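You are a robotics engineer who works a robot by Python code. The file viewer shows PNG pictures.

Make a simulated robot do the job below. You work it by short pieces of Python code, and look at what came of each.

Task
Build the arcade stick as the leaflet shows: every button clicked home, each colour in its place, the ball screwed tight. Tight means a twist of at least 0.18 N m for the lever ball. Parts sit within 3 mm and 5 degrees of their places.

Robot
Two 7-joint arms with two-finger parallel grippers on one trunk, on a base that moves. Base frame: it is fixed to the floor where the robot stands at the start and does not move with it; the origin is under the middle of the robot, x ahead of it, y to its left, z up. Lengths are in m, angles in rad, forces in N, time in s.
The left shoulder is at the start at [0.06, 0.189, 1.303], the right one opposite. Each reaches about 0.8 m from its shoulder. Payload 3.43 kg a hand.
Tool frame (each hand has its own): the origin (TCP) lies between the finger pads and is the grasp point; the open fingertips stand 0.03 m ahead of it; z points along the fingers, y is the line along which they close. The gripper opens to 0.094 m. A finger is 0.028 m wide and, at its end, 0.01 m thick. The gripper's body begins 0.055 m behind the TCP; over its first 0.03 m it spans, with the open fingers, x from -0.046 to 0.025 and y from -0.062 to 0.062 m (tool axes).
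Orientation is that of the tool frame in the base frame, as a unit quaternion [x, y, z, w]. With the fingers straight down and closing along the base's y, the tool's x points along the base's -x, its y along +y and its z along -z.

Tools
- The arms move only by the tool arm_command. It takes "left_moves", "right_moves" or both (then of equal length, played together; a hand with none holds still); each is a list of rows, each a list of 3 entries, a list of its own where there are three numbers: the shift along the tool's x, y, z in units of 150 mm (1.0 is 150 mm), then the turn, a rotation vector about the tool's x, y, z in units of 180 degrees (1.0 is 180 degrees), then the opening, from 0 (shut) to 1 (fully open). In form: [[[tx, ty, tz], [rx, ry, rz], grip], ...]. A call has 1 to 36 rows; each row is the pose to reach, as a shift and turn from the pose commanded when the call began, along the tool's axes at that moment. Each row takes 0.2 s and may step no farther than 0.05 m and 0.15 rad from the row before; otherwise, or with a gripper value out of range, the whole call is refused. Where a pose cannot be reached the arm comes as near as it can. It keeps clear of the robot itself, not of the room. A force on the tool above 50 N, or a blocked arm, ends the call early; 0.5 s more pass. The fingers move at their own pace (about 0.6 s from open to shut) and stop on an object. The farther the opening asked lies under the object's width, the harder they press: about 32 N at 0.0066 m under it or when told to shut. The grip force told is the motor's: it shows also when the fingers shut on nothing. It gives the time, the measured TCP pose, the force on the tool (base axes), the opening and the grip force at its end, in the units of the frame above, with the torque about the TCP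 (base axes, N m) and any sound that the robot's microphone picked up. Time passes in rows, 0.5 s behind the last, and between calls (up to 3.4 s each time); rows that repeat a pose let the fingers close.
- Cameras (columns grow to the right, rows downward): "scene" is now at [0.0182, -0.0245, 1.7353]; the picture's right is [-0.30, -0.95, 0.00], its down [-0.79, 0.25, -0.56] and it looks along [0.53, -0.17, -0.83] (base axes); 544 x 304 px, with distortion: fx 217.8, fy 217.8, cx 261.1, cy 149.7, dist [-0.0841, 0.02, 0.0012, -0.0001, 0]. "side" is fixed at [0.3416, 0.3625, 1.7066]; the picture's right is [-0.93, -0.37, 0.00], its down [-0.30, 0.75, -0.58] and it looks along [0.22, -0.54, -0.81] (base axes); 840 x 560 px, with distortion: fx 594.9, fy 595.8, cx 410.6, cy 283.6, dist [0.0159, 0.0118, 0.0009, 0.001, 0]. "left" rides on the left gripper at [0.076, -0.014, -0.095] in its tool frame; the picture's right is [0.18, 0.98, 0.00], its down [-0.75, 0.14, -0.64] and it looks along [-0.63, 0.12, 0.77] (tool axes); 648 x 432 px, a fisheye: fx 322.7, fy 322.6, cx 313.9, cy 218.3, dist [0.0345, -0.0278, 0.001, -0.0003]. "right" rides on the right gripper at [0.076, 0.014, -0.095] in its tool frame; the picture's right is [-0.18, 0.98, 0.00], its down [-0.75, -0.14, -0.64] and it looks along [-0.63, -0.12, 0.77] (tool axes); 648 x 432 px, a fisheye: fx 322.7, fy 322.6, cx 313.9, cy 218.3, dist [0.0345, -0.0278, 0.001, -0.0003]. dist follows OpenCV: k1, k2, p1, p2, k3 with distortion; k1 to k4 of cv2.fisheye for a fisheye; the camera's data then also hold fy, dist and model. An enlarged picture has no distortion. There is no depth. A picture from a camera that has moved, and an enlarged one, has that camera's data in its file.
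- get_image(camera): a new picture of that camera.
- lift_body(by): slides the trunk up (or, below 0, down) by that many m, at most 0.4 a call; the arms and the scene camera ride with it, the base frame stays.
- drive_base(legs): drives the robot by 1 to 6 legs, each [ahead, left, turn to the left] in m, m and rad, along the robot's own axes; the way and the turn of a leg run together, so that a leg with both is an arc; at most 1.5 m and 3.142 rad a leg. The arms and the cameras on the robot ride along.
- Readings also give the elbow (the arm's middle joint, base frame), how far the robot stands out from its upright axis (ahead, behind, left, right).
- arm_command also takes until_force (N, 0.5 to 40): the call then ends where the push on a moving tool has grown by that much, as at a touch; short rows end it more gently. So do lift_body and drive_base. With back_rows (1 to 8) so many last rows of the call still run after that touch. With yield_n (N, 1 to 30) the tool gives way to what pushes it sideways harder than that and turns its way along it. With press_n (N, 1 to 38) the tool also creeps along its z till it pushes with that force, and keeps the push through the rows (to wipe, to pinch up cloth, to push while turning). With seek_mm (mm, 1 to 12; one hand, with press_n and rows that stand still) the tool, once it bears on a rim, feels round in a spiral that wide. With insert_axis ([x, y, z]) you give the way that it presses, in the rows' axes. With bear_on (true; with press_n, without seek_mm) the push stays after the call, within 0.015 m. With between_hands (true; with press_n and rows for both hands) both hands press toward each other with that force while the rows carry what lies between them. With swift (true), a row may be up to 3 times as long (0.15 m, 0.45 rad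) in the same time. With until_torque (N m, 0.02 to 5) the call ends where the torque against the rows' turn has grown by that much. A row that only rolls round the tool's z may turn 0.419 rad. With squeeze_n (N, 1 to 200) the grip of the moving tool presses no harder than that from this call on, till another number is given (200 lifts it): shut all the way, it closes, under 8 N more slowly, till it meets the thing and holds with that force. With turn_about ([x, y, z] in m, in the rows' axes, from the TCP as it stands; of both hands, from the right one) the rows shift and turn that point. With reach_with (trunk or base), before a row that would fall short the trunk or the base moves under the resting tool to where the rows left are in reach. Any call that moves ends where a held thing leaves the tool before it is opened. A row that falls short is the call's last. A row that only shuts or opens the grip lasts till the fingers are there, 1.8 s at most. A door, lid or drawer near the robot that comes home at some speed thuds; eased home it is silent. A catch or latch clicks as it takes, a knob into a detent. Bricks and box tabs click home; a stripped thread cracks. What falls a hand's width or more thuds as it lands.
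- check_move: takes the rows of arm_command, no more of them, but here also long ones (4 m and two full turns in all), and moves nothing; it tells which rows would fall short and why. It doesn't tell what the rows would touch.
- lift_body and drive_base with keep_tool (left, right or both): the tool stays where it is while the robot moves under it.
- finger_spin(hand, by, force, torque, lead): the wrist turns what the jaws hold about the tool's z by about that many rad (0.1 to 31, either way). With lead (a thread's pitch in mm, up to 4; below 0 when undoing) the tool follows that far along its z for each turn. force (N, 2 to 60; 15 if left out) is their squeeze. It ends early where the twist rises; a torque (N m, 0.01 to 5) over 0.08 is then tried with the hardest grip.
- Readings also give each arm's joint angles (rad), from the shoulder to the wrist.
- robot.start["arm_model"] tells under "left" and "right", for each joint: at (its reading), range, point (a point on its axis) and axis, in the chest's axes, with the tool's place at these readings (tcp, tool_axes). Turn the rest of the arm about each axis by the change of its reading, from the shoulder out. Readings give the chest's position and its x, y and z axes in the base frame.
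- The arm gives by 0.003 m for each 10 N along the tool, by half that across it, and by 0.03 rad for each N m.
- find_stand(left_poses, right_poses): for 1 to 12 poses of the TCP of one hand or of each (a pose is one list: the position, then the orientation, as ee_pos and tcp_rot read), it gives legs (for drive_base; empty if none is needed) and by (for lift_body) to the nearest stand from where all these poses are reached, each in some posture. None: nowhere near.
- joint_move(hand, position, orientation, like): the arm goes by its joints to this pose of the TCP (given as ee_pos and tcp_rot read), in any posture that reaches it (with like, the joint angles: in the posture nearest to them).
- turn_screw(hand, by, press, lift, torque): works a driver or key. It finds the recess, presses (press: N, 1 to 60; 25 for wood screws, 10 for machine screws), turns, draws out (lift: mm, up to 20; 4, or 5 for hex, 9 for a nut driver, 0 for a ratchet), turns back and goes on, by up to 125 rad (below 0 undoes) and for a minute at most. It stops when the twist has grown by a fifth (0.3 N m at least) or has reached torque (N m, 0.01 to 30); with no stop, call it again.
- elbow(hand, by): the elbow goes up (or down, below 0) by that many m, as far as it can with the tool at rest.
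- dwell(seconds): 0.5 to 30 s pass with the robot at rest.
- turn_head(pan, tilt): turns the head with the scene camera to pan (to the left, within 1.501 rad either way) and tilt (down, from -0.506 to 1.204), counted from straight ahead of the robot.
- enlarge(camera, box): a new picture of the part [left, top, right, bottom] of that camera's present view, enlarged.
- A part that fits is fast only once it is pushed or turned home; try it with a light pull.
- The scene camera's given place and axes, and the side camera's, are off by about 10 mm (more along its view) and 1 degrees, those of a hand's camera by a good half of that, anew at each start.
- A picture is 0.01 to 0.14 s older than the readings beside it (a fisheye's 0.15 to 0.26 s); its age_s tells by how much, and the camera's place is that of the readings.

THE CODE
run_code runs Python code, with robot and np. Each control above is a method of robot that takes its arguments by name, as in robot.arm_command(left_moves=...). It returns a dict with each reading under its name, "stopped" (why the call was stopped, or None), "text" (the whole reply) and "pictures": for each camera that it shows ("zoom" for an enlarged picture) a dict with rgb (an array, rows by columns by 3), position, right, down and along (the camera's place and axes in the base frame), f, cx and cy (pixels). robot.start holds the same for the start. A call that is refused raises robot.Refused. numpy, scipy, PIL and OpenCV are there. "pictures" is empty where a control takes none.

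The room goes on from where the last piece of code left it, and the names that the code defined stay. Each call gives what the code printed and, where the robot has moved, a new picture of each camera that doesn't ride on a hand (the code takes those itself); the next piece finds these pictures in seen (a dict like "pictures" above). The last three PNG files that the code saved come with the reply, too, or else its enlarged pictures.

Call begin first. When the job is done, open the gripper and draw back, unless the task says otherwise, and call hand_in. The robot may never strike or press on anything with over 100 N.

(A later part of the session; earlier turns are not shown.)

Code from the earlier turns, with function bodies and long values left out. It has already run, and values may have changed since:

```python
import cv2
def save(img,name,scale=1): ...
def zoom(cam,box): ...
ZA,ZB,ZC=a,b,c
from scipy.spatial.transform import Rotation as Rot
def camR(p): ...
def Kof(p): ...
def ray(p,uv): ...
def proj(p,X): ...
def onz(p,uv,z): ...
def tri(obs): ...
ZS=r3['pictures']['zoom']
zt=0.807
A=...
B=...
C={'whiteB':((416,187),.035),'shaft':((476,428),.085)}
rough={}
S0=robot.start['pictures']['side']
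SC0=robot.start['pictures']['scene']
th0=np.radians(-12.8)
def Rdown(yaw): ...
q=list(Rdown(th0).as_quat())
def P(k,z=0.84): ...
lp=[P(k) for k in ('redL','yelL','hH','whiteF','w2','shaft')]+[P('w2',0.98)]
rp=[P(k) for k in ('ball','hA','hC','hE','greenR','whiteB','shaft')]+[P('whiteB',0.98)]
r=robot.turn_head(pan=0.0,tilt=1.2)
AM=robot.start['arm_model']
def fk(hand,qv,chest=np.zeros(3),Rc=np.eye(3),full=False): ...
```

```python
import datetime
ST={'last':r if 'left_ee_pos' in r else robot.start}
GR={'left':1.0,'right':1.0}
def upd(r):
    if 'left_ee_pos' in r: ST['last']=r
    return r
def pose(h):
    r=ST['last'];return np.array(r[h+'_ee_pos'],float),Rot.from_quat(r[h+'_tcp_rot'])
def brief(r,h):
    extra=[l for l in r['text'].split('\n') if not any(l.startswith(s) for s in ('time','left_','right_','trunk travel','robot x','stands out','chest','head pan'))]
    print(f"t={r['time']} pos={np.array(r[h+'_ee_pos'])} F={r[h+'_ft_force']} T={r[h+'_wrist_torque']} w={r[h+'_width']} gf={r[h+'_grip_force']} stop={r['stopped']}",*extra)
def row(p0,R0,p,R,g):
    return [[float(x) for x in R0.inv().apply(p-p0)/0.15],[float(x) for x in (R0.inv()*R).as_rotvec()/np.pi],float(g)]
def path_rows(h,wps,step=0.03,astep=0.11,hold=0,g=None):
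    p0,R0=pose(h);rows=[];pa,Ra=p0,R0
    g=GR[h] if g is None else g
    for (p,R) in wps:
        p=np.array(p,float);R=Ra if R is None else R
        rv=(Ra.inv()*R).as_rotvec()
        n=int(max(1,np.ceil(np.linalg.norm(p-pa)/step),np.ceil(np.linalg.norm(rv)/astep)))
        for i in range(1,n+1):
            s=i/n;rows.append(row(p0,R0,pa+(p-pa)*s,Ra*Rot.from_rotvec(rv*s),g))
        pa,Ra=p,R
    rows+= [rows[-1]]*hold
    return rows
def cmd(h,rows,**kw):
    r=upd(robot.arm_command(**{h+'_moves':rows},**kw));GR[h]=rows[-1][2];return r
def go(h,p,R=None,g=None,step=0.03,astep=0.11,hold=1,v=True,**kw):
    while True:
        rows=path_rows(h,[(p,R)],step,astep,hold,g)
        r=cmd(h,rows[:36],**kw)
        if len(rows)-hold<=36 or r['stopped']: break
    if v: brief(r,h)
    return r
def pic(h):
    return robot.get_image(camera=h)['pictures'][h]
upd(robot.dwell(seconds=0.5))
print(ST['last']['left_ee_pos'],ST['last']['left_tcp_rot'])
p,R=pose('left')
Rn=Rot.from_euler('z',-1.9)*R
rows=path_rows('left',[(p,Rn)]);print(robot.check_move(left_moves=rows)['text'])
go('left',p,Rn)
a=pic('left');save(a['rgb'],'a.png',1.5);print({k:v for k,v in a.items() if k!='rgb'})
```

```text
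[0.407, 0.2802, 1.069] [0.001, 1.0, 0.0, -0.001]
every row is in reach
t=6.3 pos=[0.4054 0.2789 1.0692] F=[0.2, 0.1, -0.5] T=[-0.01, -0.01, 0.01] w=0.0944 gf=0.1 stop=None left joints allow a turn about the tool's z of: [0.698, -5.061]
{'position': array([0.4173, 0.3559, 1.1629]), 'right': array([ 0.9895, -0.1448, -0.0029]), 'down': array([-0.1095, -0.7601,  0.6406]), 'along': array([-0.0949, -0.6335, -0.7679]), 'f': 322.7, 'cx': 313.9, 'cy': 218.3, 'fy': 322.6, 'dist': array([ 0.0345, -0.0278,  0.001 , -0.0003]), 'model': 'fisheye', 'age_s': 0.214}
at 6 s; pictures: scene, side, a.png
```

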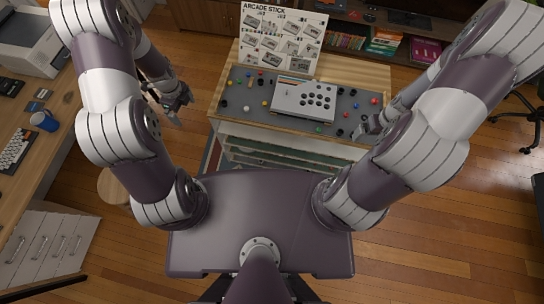

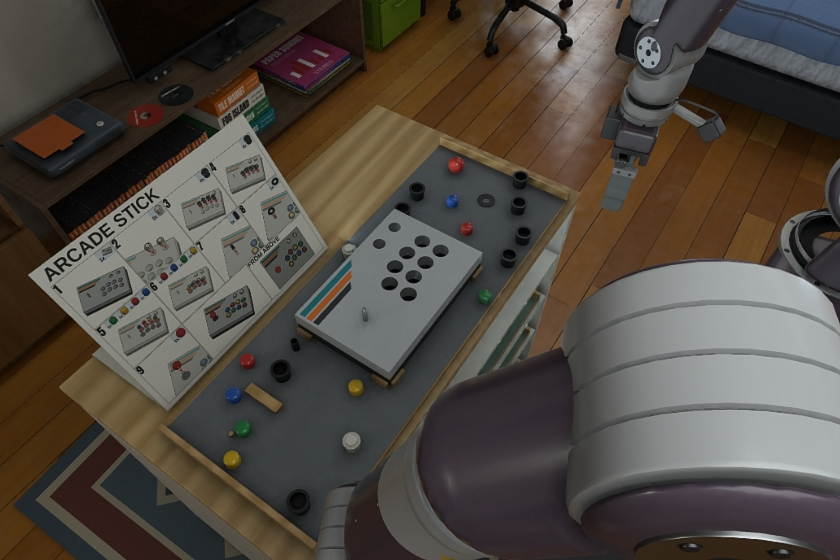

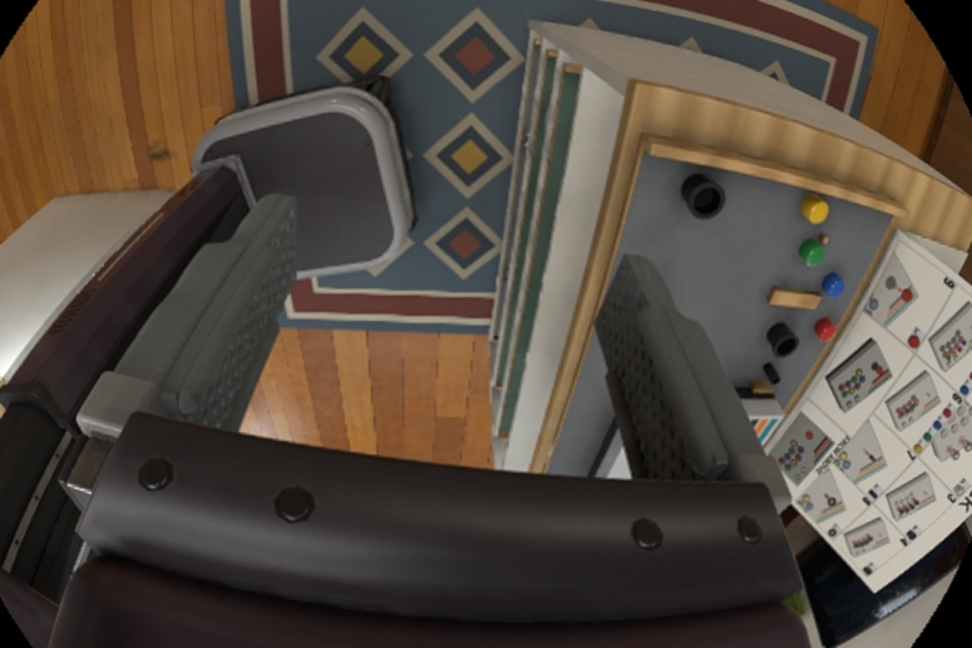

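```python
nvec=np.array([np.cos(th0),np.sin(th0),0]);tvec=np.array([-np.sin(th0),np.cos(th0),0])
for nm,uv,zs in [('wheel',(390,80),(0,0.1)),('wheel2',(416,225),(0,0.1)),('basefront',(407,170),(0.15,0.25,0.3)),('baseleft',(290,95),(0.15,0.25,0.3)),('cabfoot',(529,22),(0,)),('cabfoot2',(490,340),(0,)),('topcorner',(631,80),(0.8,))]:
    for z in zs:
        X=onz(a,np.array(uv)/1.5,z);print(nm,X,X@nvec,X@tvec)
```

```text
wheel [0.1955 0.1704 0.    ] 0.15284901866001016 0.20950446784202223
wheel [0.2145 0.1864 0.1   ] 0.1679175281267685 0.2292828989549237
wheel2 [ 0.1792 -0.2259  0.    ] 0.22473951351676377 -0.1805504139631117
wheel2 [ 0.1996 -0.1758  0.1   ] 0.23362602153397752 -0.1272304159222599
basefront [ 0.2181 -0.0113  0.15  ] 0.2151690163860383 0.03732588866008284
basefront [0.2378 0.025  0.25  ] 0.2263163852144424 0.07703187687154209
basefront [0.2476 0.0431 0.3   ] 0.2318900696286444 0.09688487097727173
baseleft [0.005  0.2115 0.15  ] -0.04198317580779116 0.2073236531414306
baseleft [0.0457 0.2257 0.25  ] -0.005448089317838167 0.2302463691166032
baseleft [0.0661 0.2329 0.3   ] 0.012819453927138387 0.24170772710418947
cabfoot [0.5316 0.2601 0.    ] 0.4607927261209616 0.37141974157547
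cabfoot2 [ 0.3266 -0.6639  0.    ] 0.4655929940638619 -0.5750868632130935
topcorner [0.5252 0.277  0.8   ] 0.45081902194306883 0.3865148867219148
at 6 s; pictures: none, as the robot has not moved
```

```python
p,R=pose('left');go('left',p,Rdown(0))
r=upd(robot.drive_base(legs=[[0,0,float(th0)],[0.0,-0.07,0],[0.185,0,0]]));print(r['text'])
r=upd(robot.lift_body(by=-0.09));print(r['text'])
r=upd(robot.turn_head(pan=0.0,tilt=0.95))
```

```text
t=10.3 pos=[0.4047 0.2798 1.0676] F=[0.8, 0.1, 0.7] T=[0.0, 0.0, -0.01] w=0.0944 gf=0.1 stop=None left joints allow a turn about the tool's z of: [2.618, -3.142]
time: 13.9
left_ee_pos: [0.6246, 0.0729, 1.0687]
left_tcp_rot: [0.108, 0.994, -0.001, 0.003]
left_ft_force: [0.1, -1.0, 0.5]
left_wrist_torque: [-0.02, 0.01, 0.0]
left_width: 0.0944
left_grip_force: 0.1
left_joint angles: [0.262, 0.487, 0.452, 1.829, 0.007, 0.368, -0.265]
left_elbow: [0.4927, 0.067, 1.5077]
right_ee_pos: [0.3754, -0.5398, 1.0842]
right_tcp_rot: [0.109, 0.994, 0.0, -0.002]
right_ft_force: [0.5, -0.1, 0.5]
right_wrist_torque: [0.0, 0.01, 0.01]
right_width: 0.0936
right_grip_force: 0.1
right_joint angles: [0.667, 0.34, 0.476, 2.053, 0.0, 0.274, -0.667]
right_elbow: [0.3083, -0.458, 1.5369]
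trunk travel left (down, up): [-0.875, 0.115]
robot x, y, heading: [0.1704, -0.1076, -0.222]
stands out: [0.453, 0.258, 0.342, 0.436]
chest position: [0.1709, -0.1126, 1.3076]
chest axes: [[0.976, -0.2179, -0.0018], [0.2179, 0.976, 0.0004], [0.0017, -0.0008, 1.0]]
head pan, tilt: [0.002, 1.199]
time: 15.6
left_ee_pos: [0.6236, 0.0744, 0.9791]
left_tcp_rot: [0.107, 0.994, -0.001, 0.003]
left_ft_force: [0.6, -1.1, -0.4]
left_wrist_torque: [0.0, 0.0, -0.04]
left_width: 0.0944
left_grip_force: 0.1
left_joint angles: [0.262, 0.49, 0.45, 1.827, 0.007, 0.367, -0.265]
left_elbow: [0.4917, 0.0708, 1.42]
right_ee_pos: [0.3766, -0.5399, 0.9939]
right_tcp_rot: [0.109, 0.994, 0.0, -0.002]
right_ft_force: [-0.7, 0.1, -0.8]
right_wrist_torque: [-0.01, 0.01, 0.0]
right_width: 0.0936
right_grip_force: 0.1
right_joint angles: [0.667, 0.337, 0.485, 2.046, -0.002, 0.274, -0.665]
right_elbow: [0.3078, -0.4569, 1.446]
trunk travel left (down, up): [-0.785, 0.205]
robot x, y, heading: [0.1703, -0.1076, -0.222]
stands out: [0.453, 0.258, 0.343, 0.436]
chest position: [0.1696, -0.112, 1.2184]
chest axes: [[0.976, -0.2179, -0.001], [0.2179, 0.976, 0.0002], [0.001, -0.0004, 1.0]]
head pan, tilt: [0.002, 1.199]
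at 17 s; pictures: scene, side
```

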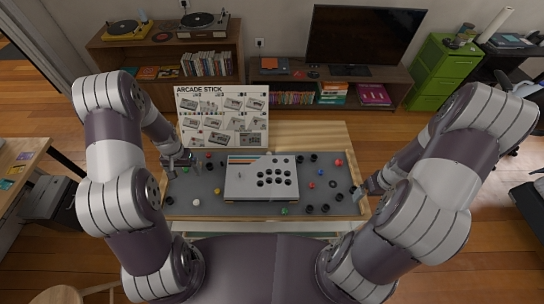

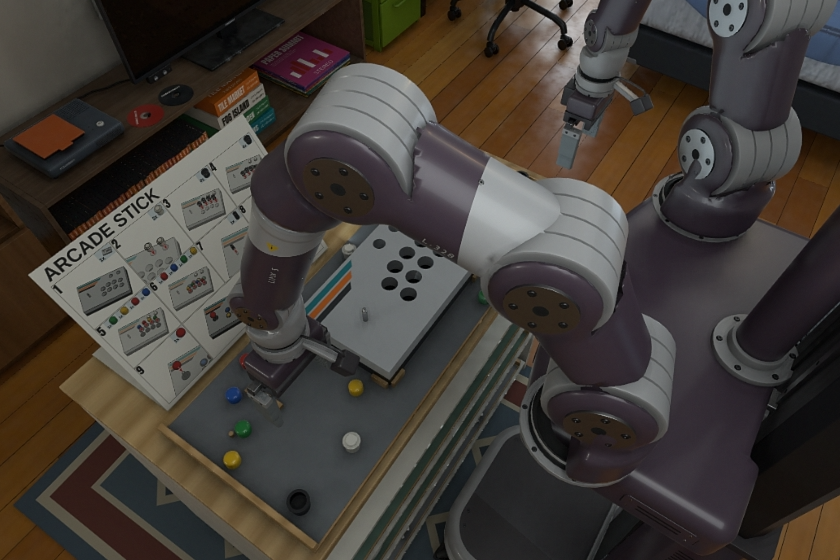

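```python
def NT(n,t,z): return n*nvec+t*tvec+np.array([0,0,z])
def toNT(X): X=np.array(X);return np.array([X@nvec,X@tvec,X[2]])
go('right',NT(0.65,-0.14,0.96),Rdown(th0))
a=pic('right');save(a['rgb'],'a.png',1.5)
z=zoom('right',[200,20,460,200]);save(z['rgb'],'b.png',1.5)
print({k:v for k,v in z.items() if k!='rgb'},z['rgb'].shape)
print({k:v for k,v in a.items() if k!='rgb'})
print(ST['last']['text'])
```

```text
t=19.7 pos=[ 0.603  -0.2821  0.9604] F=[-0.6, 0.2, 0.4] T=[0.02, -0.02, -0.01] w=0.0936 gf=0.0 stop=None right joints allow a turn about the tool's z of: [2.618, -3.142]
{'position': array([ 0.5307, -0.251 ,  1.0559]), 'right': array([ 0.3934,  0.9194, -0.0031]), 'down': array([ 0.7066, -0.3001,  0.6407]), 'along': array([ 0.5881, -0.2542, -0.7678]), 'f': 661.7, 'cx': 278.3, 'cy': 593.4, 'age_s': 0.257} (648, 648, 3)
{'position': array([ 0.5307, -0.251 ,  1.0559]), 'right': array([ 0.3934,  0.9194, -0.0031]), 'down': array([ 0.7066, -0.3001,  0.6407]), 'along': array([ 0.5881, -0.2542, -0.7678]), 'f': 322.7, 'cx': 313.9, 'cy': 218.3, 'fy': 322.6, 'dist': array([ 0.0345, -0.0278,  0.001 , -0.0003]), 'model': 'fisheye', 'age_s': 0.257}
time: 19.7
left_ee_pos: [0.6256, 0.0755, 0.9782]
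left_tcp_rot: [0.107, 0.994, -0.001, 0.002]
left_ft_force: [0.1, -0.6, -0.2]
left_wrist_torque: [0.01, -0.02, 0.03]
left_width: 0.0944
left_grip_force: 0.1
left_joint angles: [0.264, 0.489, 0.452, 1.829, 0.007, 0.365, -0.265]
left_elbow: [0.4923, 0.0705, 1.4197]
right_ee_pos: [0.603, -0.2821, 0.9604]
right_tcp_rot: [0.109, 0.994, 0.0, -0.003]
right_ft_force: [-0.6, 0.2, 0.4]
right_wrist_torque: [0.02, -0.02, -0.01]
right_width: 0.0936
right_grip_force: 0.0
right_joint angles: [-0.284, 0.689, 0.368, 1.587, -0.002, 0.497, 0.286]
right_elbow: [0.437, -0.2927, 1.3852]
right joints allow a turn about the tool's z of: [2.618, -3.142]
trunk travel left (down, up): [-0.785, 0.205]
robot x, y, heading: [0.1703, -0.1076, -0.222]
stands out: [0.512, 0.258, 0.343, 0.269]
chest position: [0.1703, -0.1116, 1.2179]
chest axes: [[0.976, -0.2179, -0.0018], [0.2179, 0.976, -0.0005], [0.0019, 0.0001, 1.0]]
head pan, tilt: [0.002, 0.949]
at 20 s; pictures: scene, side, a.png, b.png
```

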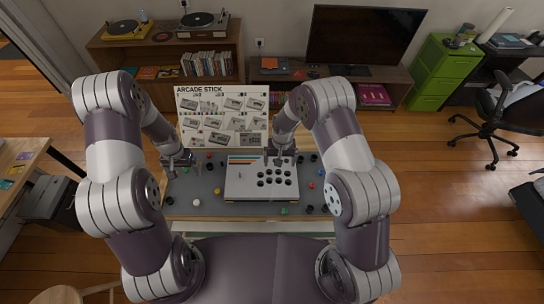

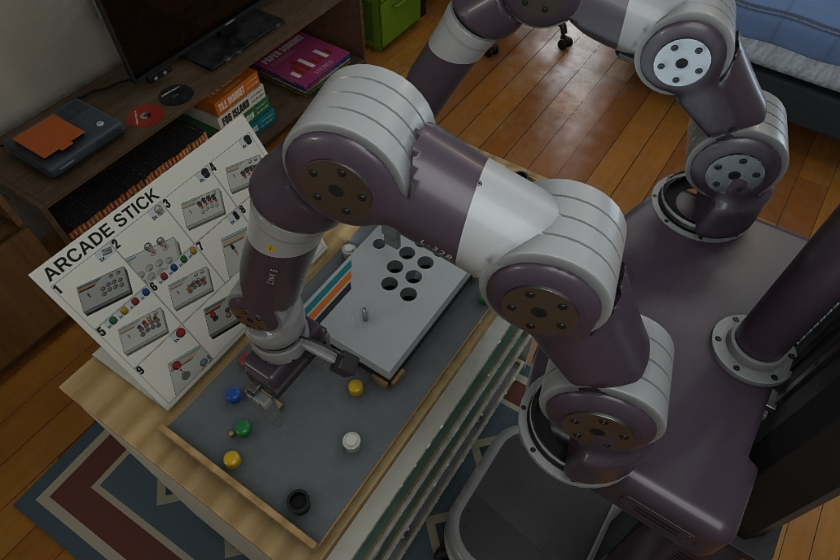

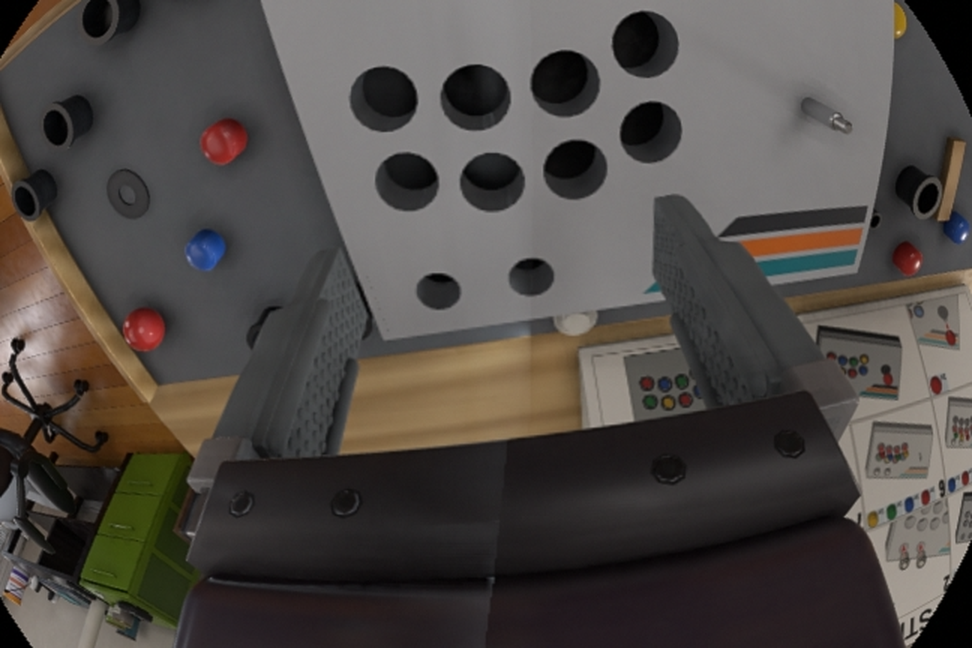

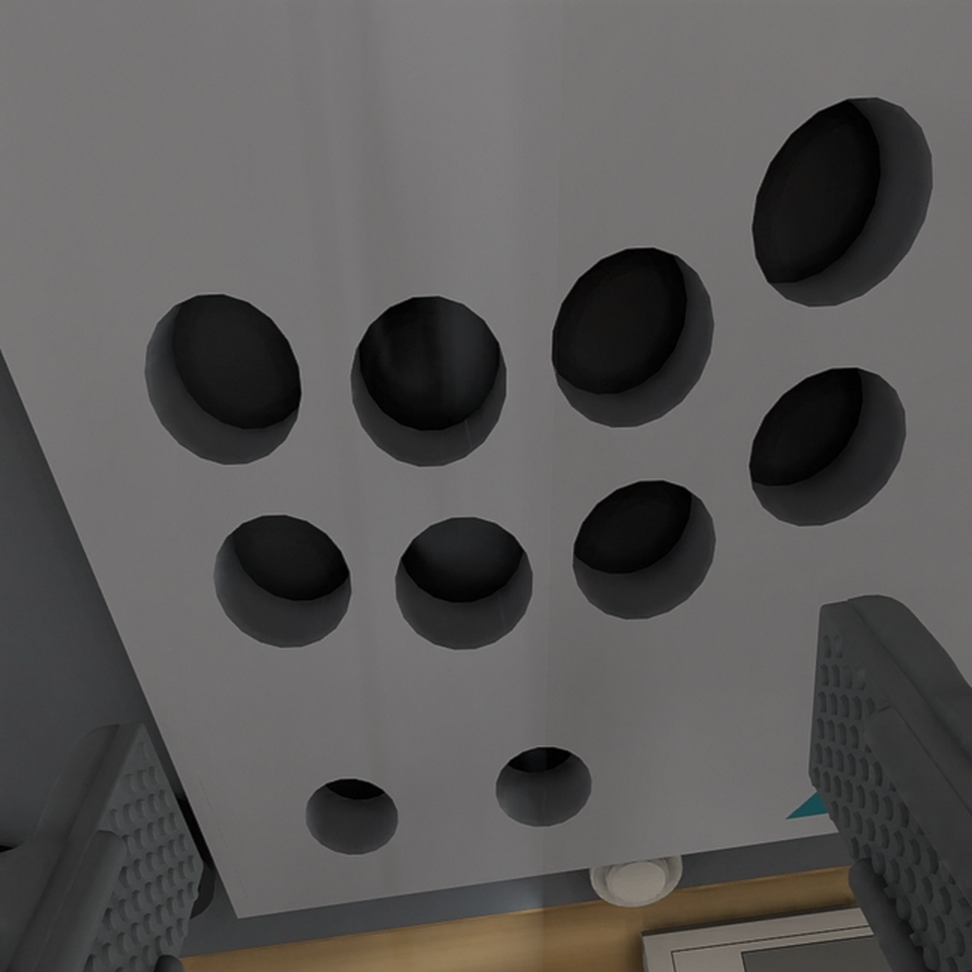

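```python
CMD={}
def setcmd_from_reading(h): CMD[h]=pose(h)
def path_rows(h,wps,step=0.03,astep=0.11,hold=0,g=None):
    p0,R0=CMD[h];rows=[];pa,Ra=p0,R0
    g=GR[h] if g is None else g
    for (p,R) in wps:
        p=np.array(p,float);R=Ra if R is None else R
        rv=(Ra.inv()*R).as_rotvec()
        n=int(max(1,np.ceil(np.linalg.norm(p-pa)/step),np.ceil(np.linalg.norm(rv)/astep)))
        for i in range(1,n+1):
            s=i/n;rows.append(row(p0,R0,pa+(p-pa)*s,Ra*Rot.from_rotvec(rv*s),g))
        pa,Ra=p,R
    rows+= [rows[-1]]*hold
    return rows
def cmd(h,rows,**kw):
    r=upd(robot.arm_command(**{h+'_moves':rows},**kw));GR[h]=rows[-1][2]
    p0,R0=CMD[h]
    if r['stopped'] or 'press_n' in kw or 'yield_n' in kw: CMD[h]=pose(h)
    else: CMD[h]=(p0+R0.apply(np.array(rows[-1][0])*0.15),R0*Rot.from_rotvec(np.array(rows[-1][1])*np.pi))
    return r
def brief(r,h):
    extra=[l for l in r['text'].split('\n') if not any(l.startswith(s) for s in ('time','left_','right_','trunk travel','robot x','stands out','chest','head pan','left joints allow','right joints allow'))]
    p,R=pose(h);pc,Rc=CMD[h]
    print(f"t={r['time']} NT={toNT(p)} d={np.round((toNT(p)-toNT(pc))*1000,1)} dr={np.round((R*Rc.inv()).as_rotvec()*1000,0)} F={r[h+'_ft_force']} T={r[h+'_wrist_torque']} w={r[h+'_width']} gf={r[h+'_grip_force']} stop={r['stopped']}",*extra)
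CMD['right']=(NT(0.65,-0.14,0.96),Rdown(th0));CMD['left']=pose('left')
def view(h,box=None):
    p=pic(h) if box is None else zoom(h,box)
    p=dict(p);p['tp'],p['tR']=pose(h);p['cp'],p['cR']=CMD[h];p['h']=h
    p['q']=np.array(ST['last'][h+'_joint angles']);p['chest']=np.array(ST['last']['chest position']);p['chestax']=np.array(ST['last']['chest axes']);p['w']=ST['last'][h+'_width']
    return p
VR=[]
for (n,t,zz,yaw) in [(0.65,-0.14,0.96,0),(0.62,-0.13,0.93,0),(0.64,-0.12,0.91,0),(0.67,-0.15,0.91,0),(0.64,-0.14,0.93,0.6),(0.63,-0.11,0.94,1.2),(0.63,-0.10,0.93,1.57),(0.64,-0.13,0.93,-0.6),(0.64,-0.14,0.94,-1.2),(0.62,-0.16,0.92,-1.57),(0.63,-0.12,1.0,0)]:
    go('right',NT(n,t,zz),Rdown(th0+yaw),hold=2)
    VR.append((view('right'),view('right',[200,10,450,260])))
def sheet(imgs,cols,name,scale=1):
    h,w=imgs[0].shape[:2];rows=int(np.ceil(len(imgs)/cols));S=np.zeros((rows*h,cols*w,3),np.uint8)
    for i,im in enumerate(imgs): S[i//cols*h:i//cols*h+im.shape[0],i%cols*w:i%cols*w+im.shape[1]]=im[:h,:w]
    save(S,name,scale)
sheet([v[1]['rgb'] for v in VR],4,'a.png',0.55)
```

```text
t=21.1 NT=[ 0.6486 -0.1411  0.9601] d=[-1.4 -1.1  0.1] dr=[0. 4. 5.] F=[0.0, 0.5, 0.2] T=[0.04, 0.03, 0.0] w=0.0936 gf=0.0 stop=None
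t=22.0 NT=[ 0.6183 -0.1302  0.9293] d=[-1.7 -0.2 -0.7] dr=[0. 4. 5.] F=[0.9, 0.0, 0.3] T=[-0.01, 0.0, 0.04] w=0.0936 gf=0.0 stop=None
t=23.0 NT=[ 0.6375 -0.1208  0.91  ] d=[-2.5 -0.8  0. ] dr=[0. 4. 5.] F=[0.2, -0.2, 0.4] T=[0.02, -0.01, -0.01] w=0.0936 gf=0.1 stop=None
t=24.3 NT=[ 0.6703 -0.1521  0.91  ] d=[ 0.3 -2.1  0. ] dr=[0. 4. 5.] F=[0.8, 0.4, -0.3] T=[-0.03, -0.05, -0.01] w=0.0936 gf=0.1 stop=None
t=25.9 NT=[ 0.6392 -0.1399  0.9293] d=[-0.8  0.1 -0.7] dr=[-3. -7.  2.] F=[0.0, 0.5, -0.3] T=[-0.04, 0.01, 0.01] w=0.0936 gf=0.1 stop=None
t=27.6 NT=[ 0.6296 -0.109   0.9395] d=[-0.4  1.  -0.5] dr=[-1. -3. -0.] F=[-0.1, 0.4, 0.0] T=[0.01, 0.03, 0.0] w=0.0936 gf=0.1 stop=None
t=29.1 NT=[ 0.6281 -0.0995  0.9289] d=[-1.9  0.5 -1.1] dr=[-2. -1.  3.] F=[-0.3, 0.4, 0.1] T=[-0.01, -0.01, 0.0] w=0.0936 gf=0.2 stop=None
t=33.6 NT=[ 0.6397 -0.1299  0.9289] d=[-0.3  0.1 -1.1] dr=[-1.  3. -2.] F=[1.1, 0.6, -0.1] T=[-0.01, -0.01, 0.02] w=0.0936 gf=0.1 stop=None
t=35.3 NT=[ 0.6394 -0.141   0.9406] d=[-0.6 -1.   0.6] dr=[ 2. -1. -0.] F=[0.3, -0.2, 0.6] T=[-0.01, 0.0, 0.0] w=0.0936 gf=0.0 stop=None
t=36.7 NT=[ 0.6195 -0.1601  0.9198] d=[-0.5 -0.1 -0.2] dr=[ 1. -2.  2.] F=[0.4, 0.0, -0.4] T=[-0.01, 0.02, 0.0] w=0.0936 gf=0.0 stop=None
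t=40.1 NT=[ 0.6284 -0.12    0.9999] d=[-1.6  0.  -0.1] dr=[-2.  0.  3.] F=[-0.5, -0.2, -0.8] T=[0.02, 0.03, 0.01] w=0.0936 gf=0.1 stop=None
at 40 s; pictures: scene, side, a.png
```

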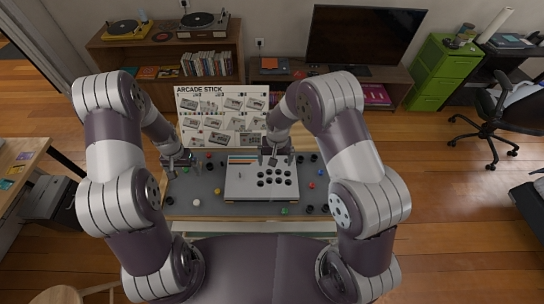

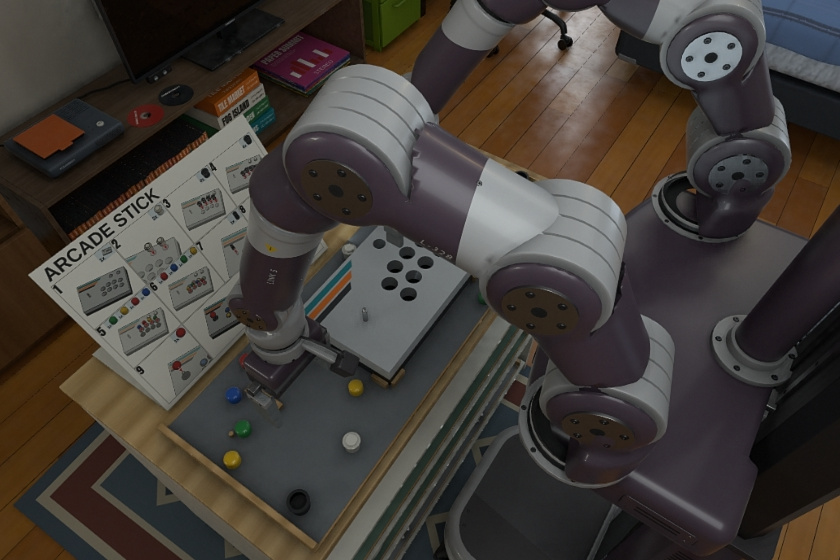

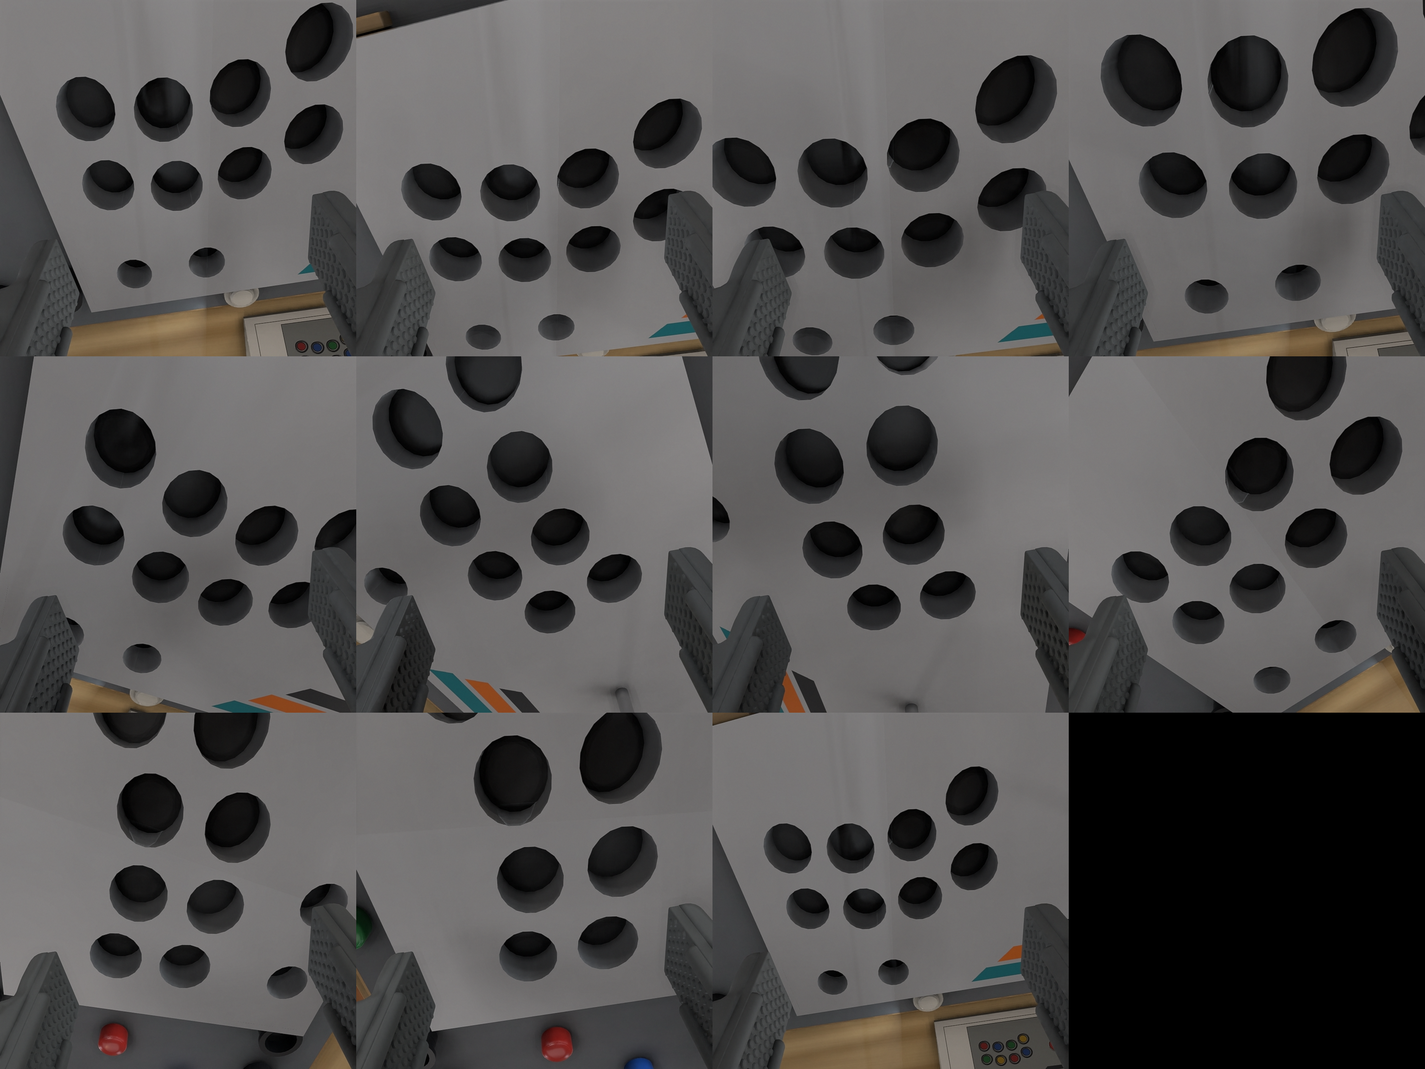

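```python
from scipy.ndimage import map_coordinates, gaussian_filter, gaussian_filter1d
from scipy.optimize import least_squares
def gray(p,s=0.7): return gaussian_filter(p['rgb'].astype(float).mean(2),s)
def find_ell(p):
    g=gray(p,1.0);bg=np.percentile(g,70)
    m=(g<0.72*bg).astype(np.uint8)
    cs,_=cv2.findContours(m,cv2.RETR_LIST,cv2.CHAIN_APPROX_NONE);out=[]
    for c in cs:
        if len(c)<100: continue
        c=c[:,0].astype(float)
        if c.min()<3 or c[:,0].max()>g.shape[1]-4 or c[:,1].max()>g.shape[0]-4: continue
        (cx,cy),(a,b),an=cv2.fitEllipse(c.astype(np.float32));an=np.radians(an)
        Rm=np.array([[np.cos(an),-np.sin(an)],[np.sin(an),np.cos(an)]])
        u=((c-[cx,cy])@Rm)/[a/2,b/2];e=np.abs(np.linalg.norm(u,axis=1)-1)
        if e.mean()>0.025 or min(a,b)<35: continue
        ts=np.linspace(0,2*np.pi,64,endpoint=False);pts=[]
        for t in ts:
            q0=Rm@np.array([a/2*np.cos(t),b/2*np.sin(t)])+[cx,cy];nn=Rm@np.array([np.cos(t)/a,np.sin(t)/b]);nn/=np.linalg.norm(nn)
            s=np.arange(-5,5.01,0.1);v=map_coordinates(g,[q0[1]+s*nn[1],q0[0]+s*nn[0]],order=1)
            d=gaussian_filter1d(v,5,order=1);i=np.argmax(d[15:-15])+15
            pts.append(q0+s[i]*nn)
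        out.append(np.array(pts))
    return out
def fitc(P):
    A=np.c_[2*P[:,:2],np.ones(len(P))];s=np.linalg.lstsq(A,(P[:,:2]**2).sum(1),rcond=None)[0]
    r=np.sqrt(s[2]+s[0]**2+s[1]**2);return s[:2],r,np.std(np.linalg.norm(P[:,:2]-s[:2],axis=1)-r)
for e in find_ell(VR[0][1]):
    c,r_,sd=fitc(onz(VR[0][1],e,0.851));print(toNT([*c,0.851]),round(r_,4),round(sd,5))
print([len(find_ell(v[1])) for v in VR])
# nominal mounts
for v in VR[:3]:
    p=v[1];print(p['tR'].inv().apply(p['position']-p['tp']),p['tR'].inv().as_matrix()@camR(p))
```

```text
[ 0.7137 -0.1718  0.851 ] 0.0117 6e-05
[ 0.7133 -0.1231  0.851 ] 0.0118 4e-05
[ 0.6587 -0.1345  0.851 ] 0.0147 6e-05
[ 0.6513 -0.1726  0.851 ] 0.0146 6e-05
[ 0.6583 -0.0964  0.851 ] 0.0147 5e-05
[ 0.6443 -0.0603  0.851 ] 0.0147 5e-05
[ 0.6187 -0.135   0.851 ] 0.0147 5e-05
[ 0.6114 -0.1732  0.851 ] 0.0146 5e-05
[ 0.6183 -0.0969  0.851 ] 0.0147 6e-05
[ 0.6041 -0.0609  0.851 ] 0.0147 6e-05
[10, 9, 6, 8, 7, 7, 6, 8, 7, 5, 10]
[ 0.0763  0.0137 -0.0962] [[-0.1861 -0.7523 -0.6319]
 [ 0.9825 -0.1422 -0.12  ]
 [ 0.0004 -0.6432  0.7657]]
[ 0.0754  0.0131 -0.0947] [[-0.185  -0.7513 -0.6335]
 [ 0.9827 -0.1406 -0.1202]
 [ 0.0012 -0.6448  0.7643]]
[ 0.075   0.0128 -0.0948] [[-0.1863 -0.7532 -0.6308]
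 [ 0.9825 -0.1434 -0.1189]
 [-0.0009 -0.642   0.7667]]
at 40 s; pictures: none, as the robot has not moved
```

```python
HN={'w2':(0.7137,-0.1718),'w1':(0.7133,-0.1231),'b3':(0.6587,-0.1345),'b4':(0.6513,-0.1726),'b2':(0.6583,-0.0964),'b1':(0.6443,-0.0603),'f3':(0.6187,-0.135),'f4':(0.6114,-0.1732),'f2':(0.6183,-0.0969),'f1':(0.6041,-0.0609)}
HK=list(HN)
H0=np.array([NT(*HN[k],0)[:2] for k in HK])
def nominal(h):
    s=1 if h=='right' else -1
    Rm=np.array([[-0.18*s,-0.75,-0.63],[0.98,-0.14*s,-0.12*s],[0,-0.64,0.77]])
    return np.array([0.076,0.014*s,-0.095]),Rm
def getobs(views,z=0.851):
    O=[]
    for i,p in enumerate(views):
        for e in find_ell(p):
            c,r_,sd=fitc(onz(p,e,z));d=np.linalg.norm(H0-c,axis=1);j=int(np.argmin(d))
            if d[j]<0.016 and sd<0.0003:
                n=(e-[p['cx'],p['cy']])/p['f'];O.append((i,j,np.c_[n,np.ones(len(n))][::2]))
    return O
def bundle(views,O,src,h,sp=0.0005,sr=0.002,fixH=None):
    mp=np.mean([p['tR'].inv().apply(p['position']-p['tp']) for p in views],0)
    mR=Rot.from_matrix(np.array([p['tR'].inv().as_matrix()@camR(p) for p in views])).mean()
    base=[]
    for p in views:
        if src=='pic':
            Rt=Rot.from_matrix(camR(p))*mR.inv();base.append((p['position']-Rt.apply(mp),Rt))
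        elif src=='read': base.append((p['tp'],p['tR']))
        else: base.append((p['cp'],p['cR']))
    nv=len(views)
    def unpack(x): return x[:3],x[3:6],x[6:26].reshape(10,2),x[26],x[27:29],x[29:].reshape(nv,6)
    def res(x):
        dp,dr,Hh,z,rr,D=unpack(x);out=[];cams=[]
        for i in range(nv):
            Rt=Rot.from_rotvec(D[i,3:])*base[i][1];pt=base[i][0]+D[i,:3]
            cams.append((pt+Rt.apply(mp+dp),(Rt*Rot.from_rotvec(dr)*mR).as_matrix()))
        for i,j,n in O:
            c,Rc=cams[i];d=n@Rc.T;X=c+d*((z-c[2])/d[:,2])[:,None]
            out.append((np.linalg.norm(X[:,:2]-Hh[j],axis=1)-rr[0 if j<2 else 1])/0.00015)
        out.append((D[:,:3]/sp).ravel());out.append((D[:,3:]/sr).ravel())
        out.append(dp/0.01);out.append(dr/0.02)
        if fixH is not None: out.append((rr-fixH)/0.00001)
        return np.concatenate(out)
    x0=np.r_[np.zeros(6),H0.ravel(),0.851,0.012,0.015,np.zeros(nv*6)]
    s=least_squares(res,x0,x_scale=1e-3)
    dp,dr,Hh,z,rr,D=unpack(s.x)
    cov=np.linalg.inv(s.jac.T@s.jac);sd=np.sqrt(np.diag(cov))
    print(src,'cost',round(s.cost,1),'dp',dp*1000,'+-',sd[:3]*1000,'dr',dr*1000,'z',round(z,5),'+-',round(sd[26]*1000,2),'r',rr*1000);print('  D rms',np.sqrt((D**2).mean(0))*1000)
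    return dict(mp0=mp,mR0=mR,mp=mp+dp,mR=Rot.from_rotvec(dr)*mR,H=Hh,z=z,rr=rr,D=D)
vz=[v[1] for v in VR];OR=getobs(vz)
BR={s:bundle(vz,OR,s,'right') for s in ('pic','read','cmd')}
for s in BR: print(s);print(BR[s]['D']*1000)
print(np.array([toNT([*h,0])[:2] for h in BR['pic']['H']]))
```

```text
pic cost 14040.8 dp [ -57.831   -14.0214 -410.9385] +- [0.4584 0.4587 7.9114] dr [ 18.5014 183.3124 -15.5699] z 1.44124 +- 7.92 r [1.732  0.9343]
  D rms [ 2.578   2.6741 21.9613 20.2342 17.3556  0.4563]
read cost 14768.0 dp [ -56.7284  -13.8911 -417.6517] +- [0.4632 0.4634 7.9054] dr [-1.8087 63.4757  4.3836] z 1.44625 +- 7.91 r [12.131   0.2888]
  D rms [ 2.5752  2.7262 23.301  20.698  17.3677  0.5131]
cmd cost 13571.6 dp [ -53.2918  -12.2392 -390.7687] +- [0.4542 0.4547 7.8855] dr [  2.9396 -10.2823  15.7032] z 1.4053 +- 7.9 r [1.1135 1.3789]
  D rms [ 2.562   2.7287 21.5965 18.7396 15.768   1.4932]
pic
[[ -0.3254   1.5505 -20.9521 -16.5728  -9.2817  -0.396 ]
 [  4.2921  -1.4468   5.1827  11.5645  34.6925   0.0309]
 [ -0.2841  -2.162   24.4118  15.5746   3.3597   0.3806]
 [ -6.0604   5.7829  24.8682 -37.842  -34.8195  -0.2883]
 [  1.3092   3.6367   4.3289 -28.8429  11.4973  -1.0005]
 [  0.049   -1.1454  -2.8041  10.1441  -0.0481   0.1899]
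 [ -0.8609  -2.7642   6.7911  19.3907  -6.0508  -0.0555]
 [ -0.8905  -2.0684   6.199   17.1237  -5.8377   0.523 ]
 [ -1.8177  -1.2403  -3.7196   9.2775 -15.3038   0.5656]
 [  1.7118   1.9328  13.3336 -10.4532  12.1425  -0.3861]
 [  2.8788  -2.0771 -57.6394  24.9259  14.6784   0.3489]]
read
[[ -0.3249   1.6337 -22.6271 -17.8651 -10.3923  -0.3835]
 [  4.1272  -1.2486   6.823    9.9253  33.4142   0.2387]
 [ -0.3509  -2.4064  24.5443  17.5742   3.026    0.3615]
 [ -5.9907   6.0042  25.9402 -39.2304 -34.6341  -0.8559]
 [  1.4241   3.303    5.532  -26.3391  12.9056  -0.816 ]
 [  0.2287  -1.0775  -2.5737   9.5803   1.323    0.1673]
 [ -1.3538  -2.753    6.5539  19.6565 -10.0486  -0.202 ]
 [ -0.857   -2.4224   6.0331  20.1708  -5.5741   0.476 ]
 [ -1.6725  -1.0839  -3.7885   8.1414 -14.3649   0.4149]
 [  1.7117   2.1318  15.0541 -11.7034  11.8295  -0.3329]
 [  3.0699  -2.1094 -61.4889  25.7861  15.4329   0.7644]]
cmd
[[ -0.6265   1.8258 -20.6681 -15.1403  -8.0863  -1.6485]
 [  4.9005  -1.5936   6.2038   9.2059  32.6423   1.7408]
 [ -0.21    -2.632   24.0441  17.315    1.9695   1.355 ]
 [ -5.6973   5.7584  25.1198 -33.9384 -30.2734  -1.6372]
 [  0.9879   3.6596   6.0294 -26.1138   7.155   -2.7535]
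 [  0.433   -1.0867  -2.8901   8.871    2.8401   0.0235]
 [ -1.2416  -2.7885   6.3837  18.6821  -8.737    0.6922]
 [ -0.6166  -2.1927   5.9951  15.8368  -3.6134   1.9513]
 [ -1.9526  -0.9608  -3.0563   7.2687 -14.3253   1.2792]
 [  1.6338   1.9883   9.6836 -11.7741  11.0268  -0.3606]
 [  2.3926  -1.9775 -56.8439  23.3531  14.4299  -0.7918]]
[[ 0.6252 -0.1336]
 [ 0.6255 -0.1336]
 [ 0.6251 -0.1321]
 [ 0.6252 -0.1328]
 [ 0.6252 -0.1327]
 [ 0.625  -0.1319]
 [ 0.625  -0.1319]
 [ 0.6252 -0.133 ]
 [ 0.6253 -0.1326]
 [ 0.625  -0.1319]]
at 40 s; pictures: none, as the robot has not moved
```

```python
def bundle(views,O,src,h,sp=0.0005,sr=0.002,fixH=None,verbose=True):
    mp=np.mean([p['tR'].inv().apply(p['position']-p['tp']) for p in views],0)
    mR=Rot.from_matrix(np.array([p['tR'].inv().as_matrix()@camR(p) for p in views])).mean()
    base=[]
    for p in views:
        if src=='pic':
            Rt=Rot.from_matrix(camR(p))*mR.inv();base.append((p['position']-Rt.apply(mp),Rt))
        elif src=='read': base.append((p['tp'],p['tR']))
        else: base.append((p['cp'],p['cR']))
    nv=len(views)
    def unpack(x): return x[:3],x[3:6],x[6:26].reshape(10,2),x[26],x[27:29],x[29:].reshape(nv,6)
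    def res(x,parts=False):
        dp,dr,Hh,z,rr,D=unpack(x);out=[];cams=[]
        for i in range(nv):
            Rt=Rot.from_rotvec(D[i,3:])*base[i][1];pt=base[i][0]+D[i,:3]
            cams.append((pt+Rt.apply(mp+dp),(Rt*Rot.from_rotvec(dr)*mR).as_matrix()))
        for i,j,n in O:
            c,Rc=cams[i];d=n@Rc.T;X=c+d*((z-c[2])/d[:,2])[:,None]
            out.append((np.linalg.norm(X[:,:2]-Hh[j],axis=1)-rr[0 if j<2 else 1])/(c[2]-z)/0.001)
        if parts: return out
        out.append((D[:,:3]/sp).ravel());out.append((D[:,3:]/sr).ravel())
        out.append(dp/0.005);out.append(dr/0.01)
        if fixH is not None: out.append((rr-fixH)/0.00001)
        return np.concatenate(out)
    x0=np.r_[np.zeros(6),H0.ravel(),0.851,0.0118,0.0147,np.zeros(nv*6)]
    s=least_squares(res,x0,x_scale=1e-3)
    dp,dr,Hh,z,rr,D=unpack(s.x)
    cov=np.linalg.inv(s.jac.T@s.jac);sd=np.sqrt(np.diag(cov))
    if verbose:
        print(src,'cost',round(s.cost,1),'dp',dp*1000,'+-',sd[:3]*1000,'dr',dr*1000,'z',round(z,5),'+-',round(sd[26]*1000,2),'r',rr*1000);print('  D rms',np.sqrt((D**2).mean(0))*1000,'edge rms',np.sqrt((np.concatenate(res(s.x,True))**2).mean()))
    return dict(mp0=mp,mR0=mR,mp=mp+dp,mR=Rot.from_rotvec(dr)*mR,H=Hh,z=z,rr=rr,D=D)
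print([(i,HK[j]) for i,j,n in OR])
BR={s:bundle(vz,OR,s,'right') for s in ('pic','read','cmd')}
for s in BR: print(s);print(np.round(BR[s]['D']*1000,2))
print(np.array([toNT([*h,0])[:2] for h in BR['pic']['H']]))
```

```text
[(0, 'w2'), (0, 'w1'), (0, 'b3'), (0, 'b4'), (0, 'b2'), (0, 'b1'), (0, 'f3'), (0, 'f4'), (0, 'f2'), (0, 'f1'), (1, 'w2'), (1, 'w1'), (1, 'b3'), (1, 'b4'), (1, 'b2'), (1, 'f3'), (1, 'f4'), (1, 'f2'), (1, 'f1'), (2, 'w1'), (2, 'b3'), (2, 'b2'), (2, 'f3'), (2, 'f2'), (2, 'f1'), (3, 'w2'), (3, 'w1'), (3, 'b3'), (3, 'b4'), (3, 'b2'), (3, 'f3'), (3, 'f4'), (3, 'f2'), (4, 'w1'), (4, 'b2'), (4, 'b3'), (4, 'f2'), (4, 'b4'), (4, 'f3'), (4, 'f4'), (5, 'b1'), (5, 'f1'), (5, 'b2'), (5, 'f2'), (5, 'b3'), (5, 'f3'), (5, 'b4'), (6, 'b1'), (6, 'f1'), (6, 'b2'), (6, 'f2'), (6, 'b3'), (6, 'f3'), (7, 'w2'), (7, 'w1'), (7, 'b4'), (7, 'b3'), (7, 'b2'), (7, 'f3'), (7, 'f2'), (7, 'b1'), (8, 'w2'), (8, 'b4'), (8, 'f4'), (8, 'b3'), (8, 'f3'), (8, 'b2'), (8, 'f2'), (9, 'f4'), (9, 'b4'), (9, 'f3'), (9, 'b3'), (9, 'f2'), (10, 'w2'), (10, 'w1'), (10, 'b3'), (10, 'b4'), (10, 'b2'), (10, 'b1'), (10, 'f3'), (10, 'f4'), (10, 'f2'), (10, 'f1')]
pic cost 177.2 dp [ 3.1693 -7.9163 -0.1697] +- [0.3908 0.4725 4.9834] dr [ 7.6945 -0.2964 -1.2349] z 0.84263 +- 5.07 r [12.2052 15.2402]
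  D rms [0.8611 0.6637 0.736  0.6478 0.6749 3.3378] edge rms 0.30190765255958385
read cost 180.4 dp [ 3.7914 -7.0541 -0.5325] +- [0.3908 0.4726 4.9836] dr [ 7.7051 -0.1776  2.8757] z 0.84278 +- 5.07 r [12.2188 15.2567]
  D rms [0.8764 0.7273 0.7315 0.9887 1.2775 3.2204] edge rms 0.3013560985400922
cmd cost 153.9 dp [ 2.5816 -7.276  -0.1347] +- [0.3903 0.4702 4.9893] dr [ 8.9977  1.3147 -0.8503] z 0.84498 +- 5.08 r [12.064  15.0636]
  D rms [0.2959 0.4086 0.5425 0.8628 1.9756 2.9629] edge rms 0.30278248446992795
pic
[[ 1.25 -0.2  -0.71  0.33 -0.77  0.94]
 [-0.12  0.32  1.05  0.09  0.78  0.27]
 [ 1.57  1.01 -0.96 -0.48  0.94  1.18]
 [-1.21  0.83  0.71 -0.51  0.23  0.44]
 [ 1.07  0.25 -1.04  0.5  -0.76 -3.57]
 [-0.58 -0.73  0.46  1.11  0.05 -1.83]
 [ 0.05 -0.84  0.55 -0.41  0.6   0.7 ]
 [-0.67  0.26 -0.3  -0.64  0.05  7.09]
 [-0.22 -1.05 -0.59  1.22  0.34  2.07]
 [-0.68  0.59 -0.1   0.58  0.54 -0.13]
 [-0.45 -0.43  0.93  0.36 -1.23 -6.99]]
read
[[ 0.85  0.17  0.82 -0.18 -1.8  -0.32]
 [ 0.4  -0.02  1.25 -2.08 -1.73  0.15]
 [ 2.16  0.48 -0.99  0.13  1.09 -0.39]
 [-0.9   1.85 -0.01  0.26 -0.96 -0.24]
 [-0.11 -1.    0.19  0.14  1.35 -3.85]
 [-0.95 -0.58 -0.48  0.37  1.66 -0.48]
 [ 0.22 -0.32  0.56  0.19 -0.73  2.25]
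 [-0.56 -0.48  0.2   0.49  0.84  6.66]
 [-0.11 -0.09 -1.24  2.17  1.6   2.95]
 [-0.9   0.46 -0.63 -0.29  0.4  -0.37]
 [-0.08 -0.47  0.32  1.04 -1.03 -6.36]]
cmd
[[ 0.15 -0.26  0.93  0.4   0.61  1.98]
 [-0.04  0.14  0.94 -1.1   0.59  2.5 ]
 [ 0.51  0.29 -0.36  0.7   3.4   1.83]
 [-0.41  0.26  0.63  0.79  1.2   2.11]
 [ 0.27 -0.57 -0.01 -0.65 -4.65 -4.43]
 [ 0.04  0.16 -0.67  1.58 -0.12 -2.84]
 [-0.41  0.15 -0.11  0.34 -0.33  3.03]
 [ 0.1  -0.23 -0.48 -0.4   1.21  2.54]
 [ 0.23 -0.61 -0.41  1.48 -0.81  0.41]
 [ 0.03  0.87 -0.28 -0.51 -1.49 -1.2 ]
 [-0.45 -0.2  -0.19  0.23 -1.75 -5.8 ]]
[[ 0.7178 -0.1827]
 [ 0.717  -0.132 ]
 [ 0.6603 -0.1441]
 [ 0.6529 -0.1838]
 [ 0.6597 -0.1045]
 [ 0.6449 -0.0673]
 [ 0.6188 -0.1447]
 [ 0.6113 -0.1844]
 [ 0.6182 -0.1052]
 [ 0.6034 -0.0679]]
at 40 s; pictures: none, as the robot has not moved
```

```python
def grip(h,g,n=1,v=False,**kw):
    r=cmd(h,[[[0,0,0],[0,0,0],float(g)]]*n,**kw)
    if v: brief(r,h)
    return r
go('right',NT(0.58,-0.10,0.93),Rdown(th0),hold=2)
FV=[]
for g in (0.75,0.5,0.25,0.0):
    grip('right',g,n=2,v=True);FV.append(view('right',[220,110,440,300]))
sheet([v['rgb'] for v in FV],2,'a.png',1.0)
for v in FV: print(v['f'],v['cx'],v['cy'],v['w'])
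zz=zoom('side',[330,160,500,320]);save(zz['rgb'],'b.png',1.2)
```

```text
t=41.5 NT=[ 0.5783 -0.1007  0.9279] d=[-1.7 -0.7 -2.1] dr=[-0. -2.  1.] F=[-0.2, -0.1, -0.5] T=[0.0, 0.01, -0.02] w=0.0936 gf=0.0 stop=None
t=42.2 NT=[ 0.5783 -0.1009  0.9276] d=[-1.7 -0.9 -2.4] dr=[-2.  0.  1.] F=[-0.2, -0.5, 0.2] T=[0.0, 0.0, 0.0] w=0.0708 gf=0.1 stop=None
t=43.4 NT=[ 0.5784 -0.0995  0.928 ] d=[-1.6  0.5 -2. ] dr=[-2.  0.  1.] F=[0.2, -0.3, -0.3] T=[0.0, -0.01, 0.02] w=0.0472 gf=0.1 stop=None
t=44.2 NT=[ 0.5784 -0.0999  0.9291] d=[-1.6  0.1 -0.9] dr=[-2.  2. -1.] F=[0.3, -0.9, -0.4] T=[0.01, -0.01, 0.01] w=0.0241 gf=0.1 stop=None
t=45.0 NT=[ 0.5784 -0.1002  0.9287] d=[-1.6 -0.2 -1.3] dr=[-2.  2. -1.] F=[-1.0, 0.1, -0.1] T=[0.0, -0.02, -0.02] w=0.0001 gf=24.6 stop=None
881.1 272.7 365.6 0.0708
881.1 272.7 365.6 0.0472
881.1 272.7 365.6 0.0241
881.1 272.7 365.6 0.0001
at 45 s; pictures: scene, side, a.png, b.png
```

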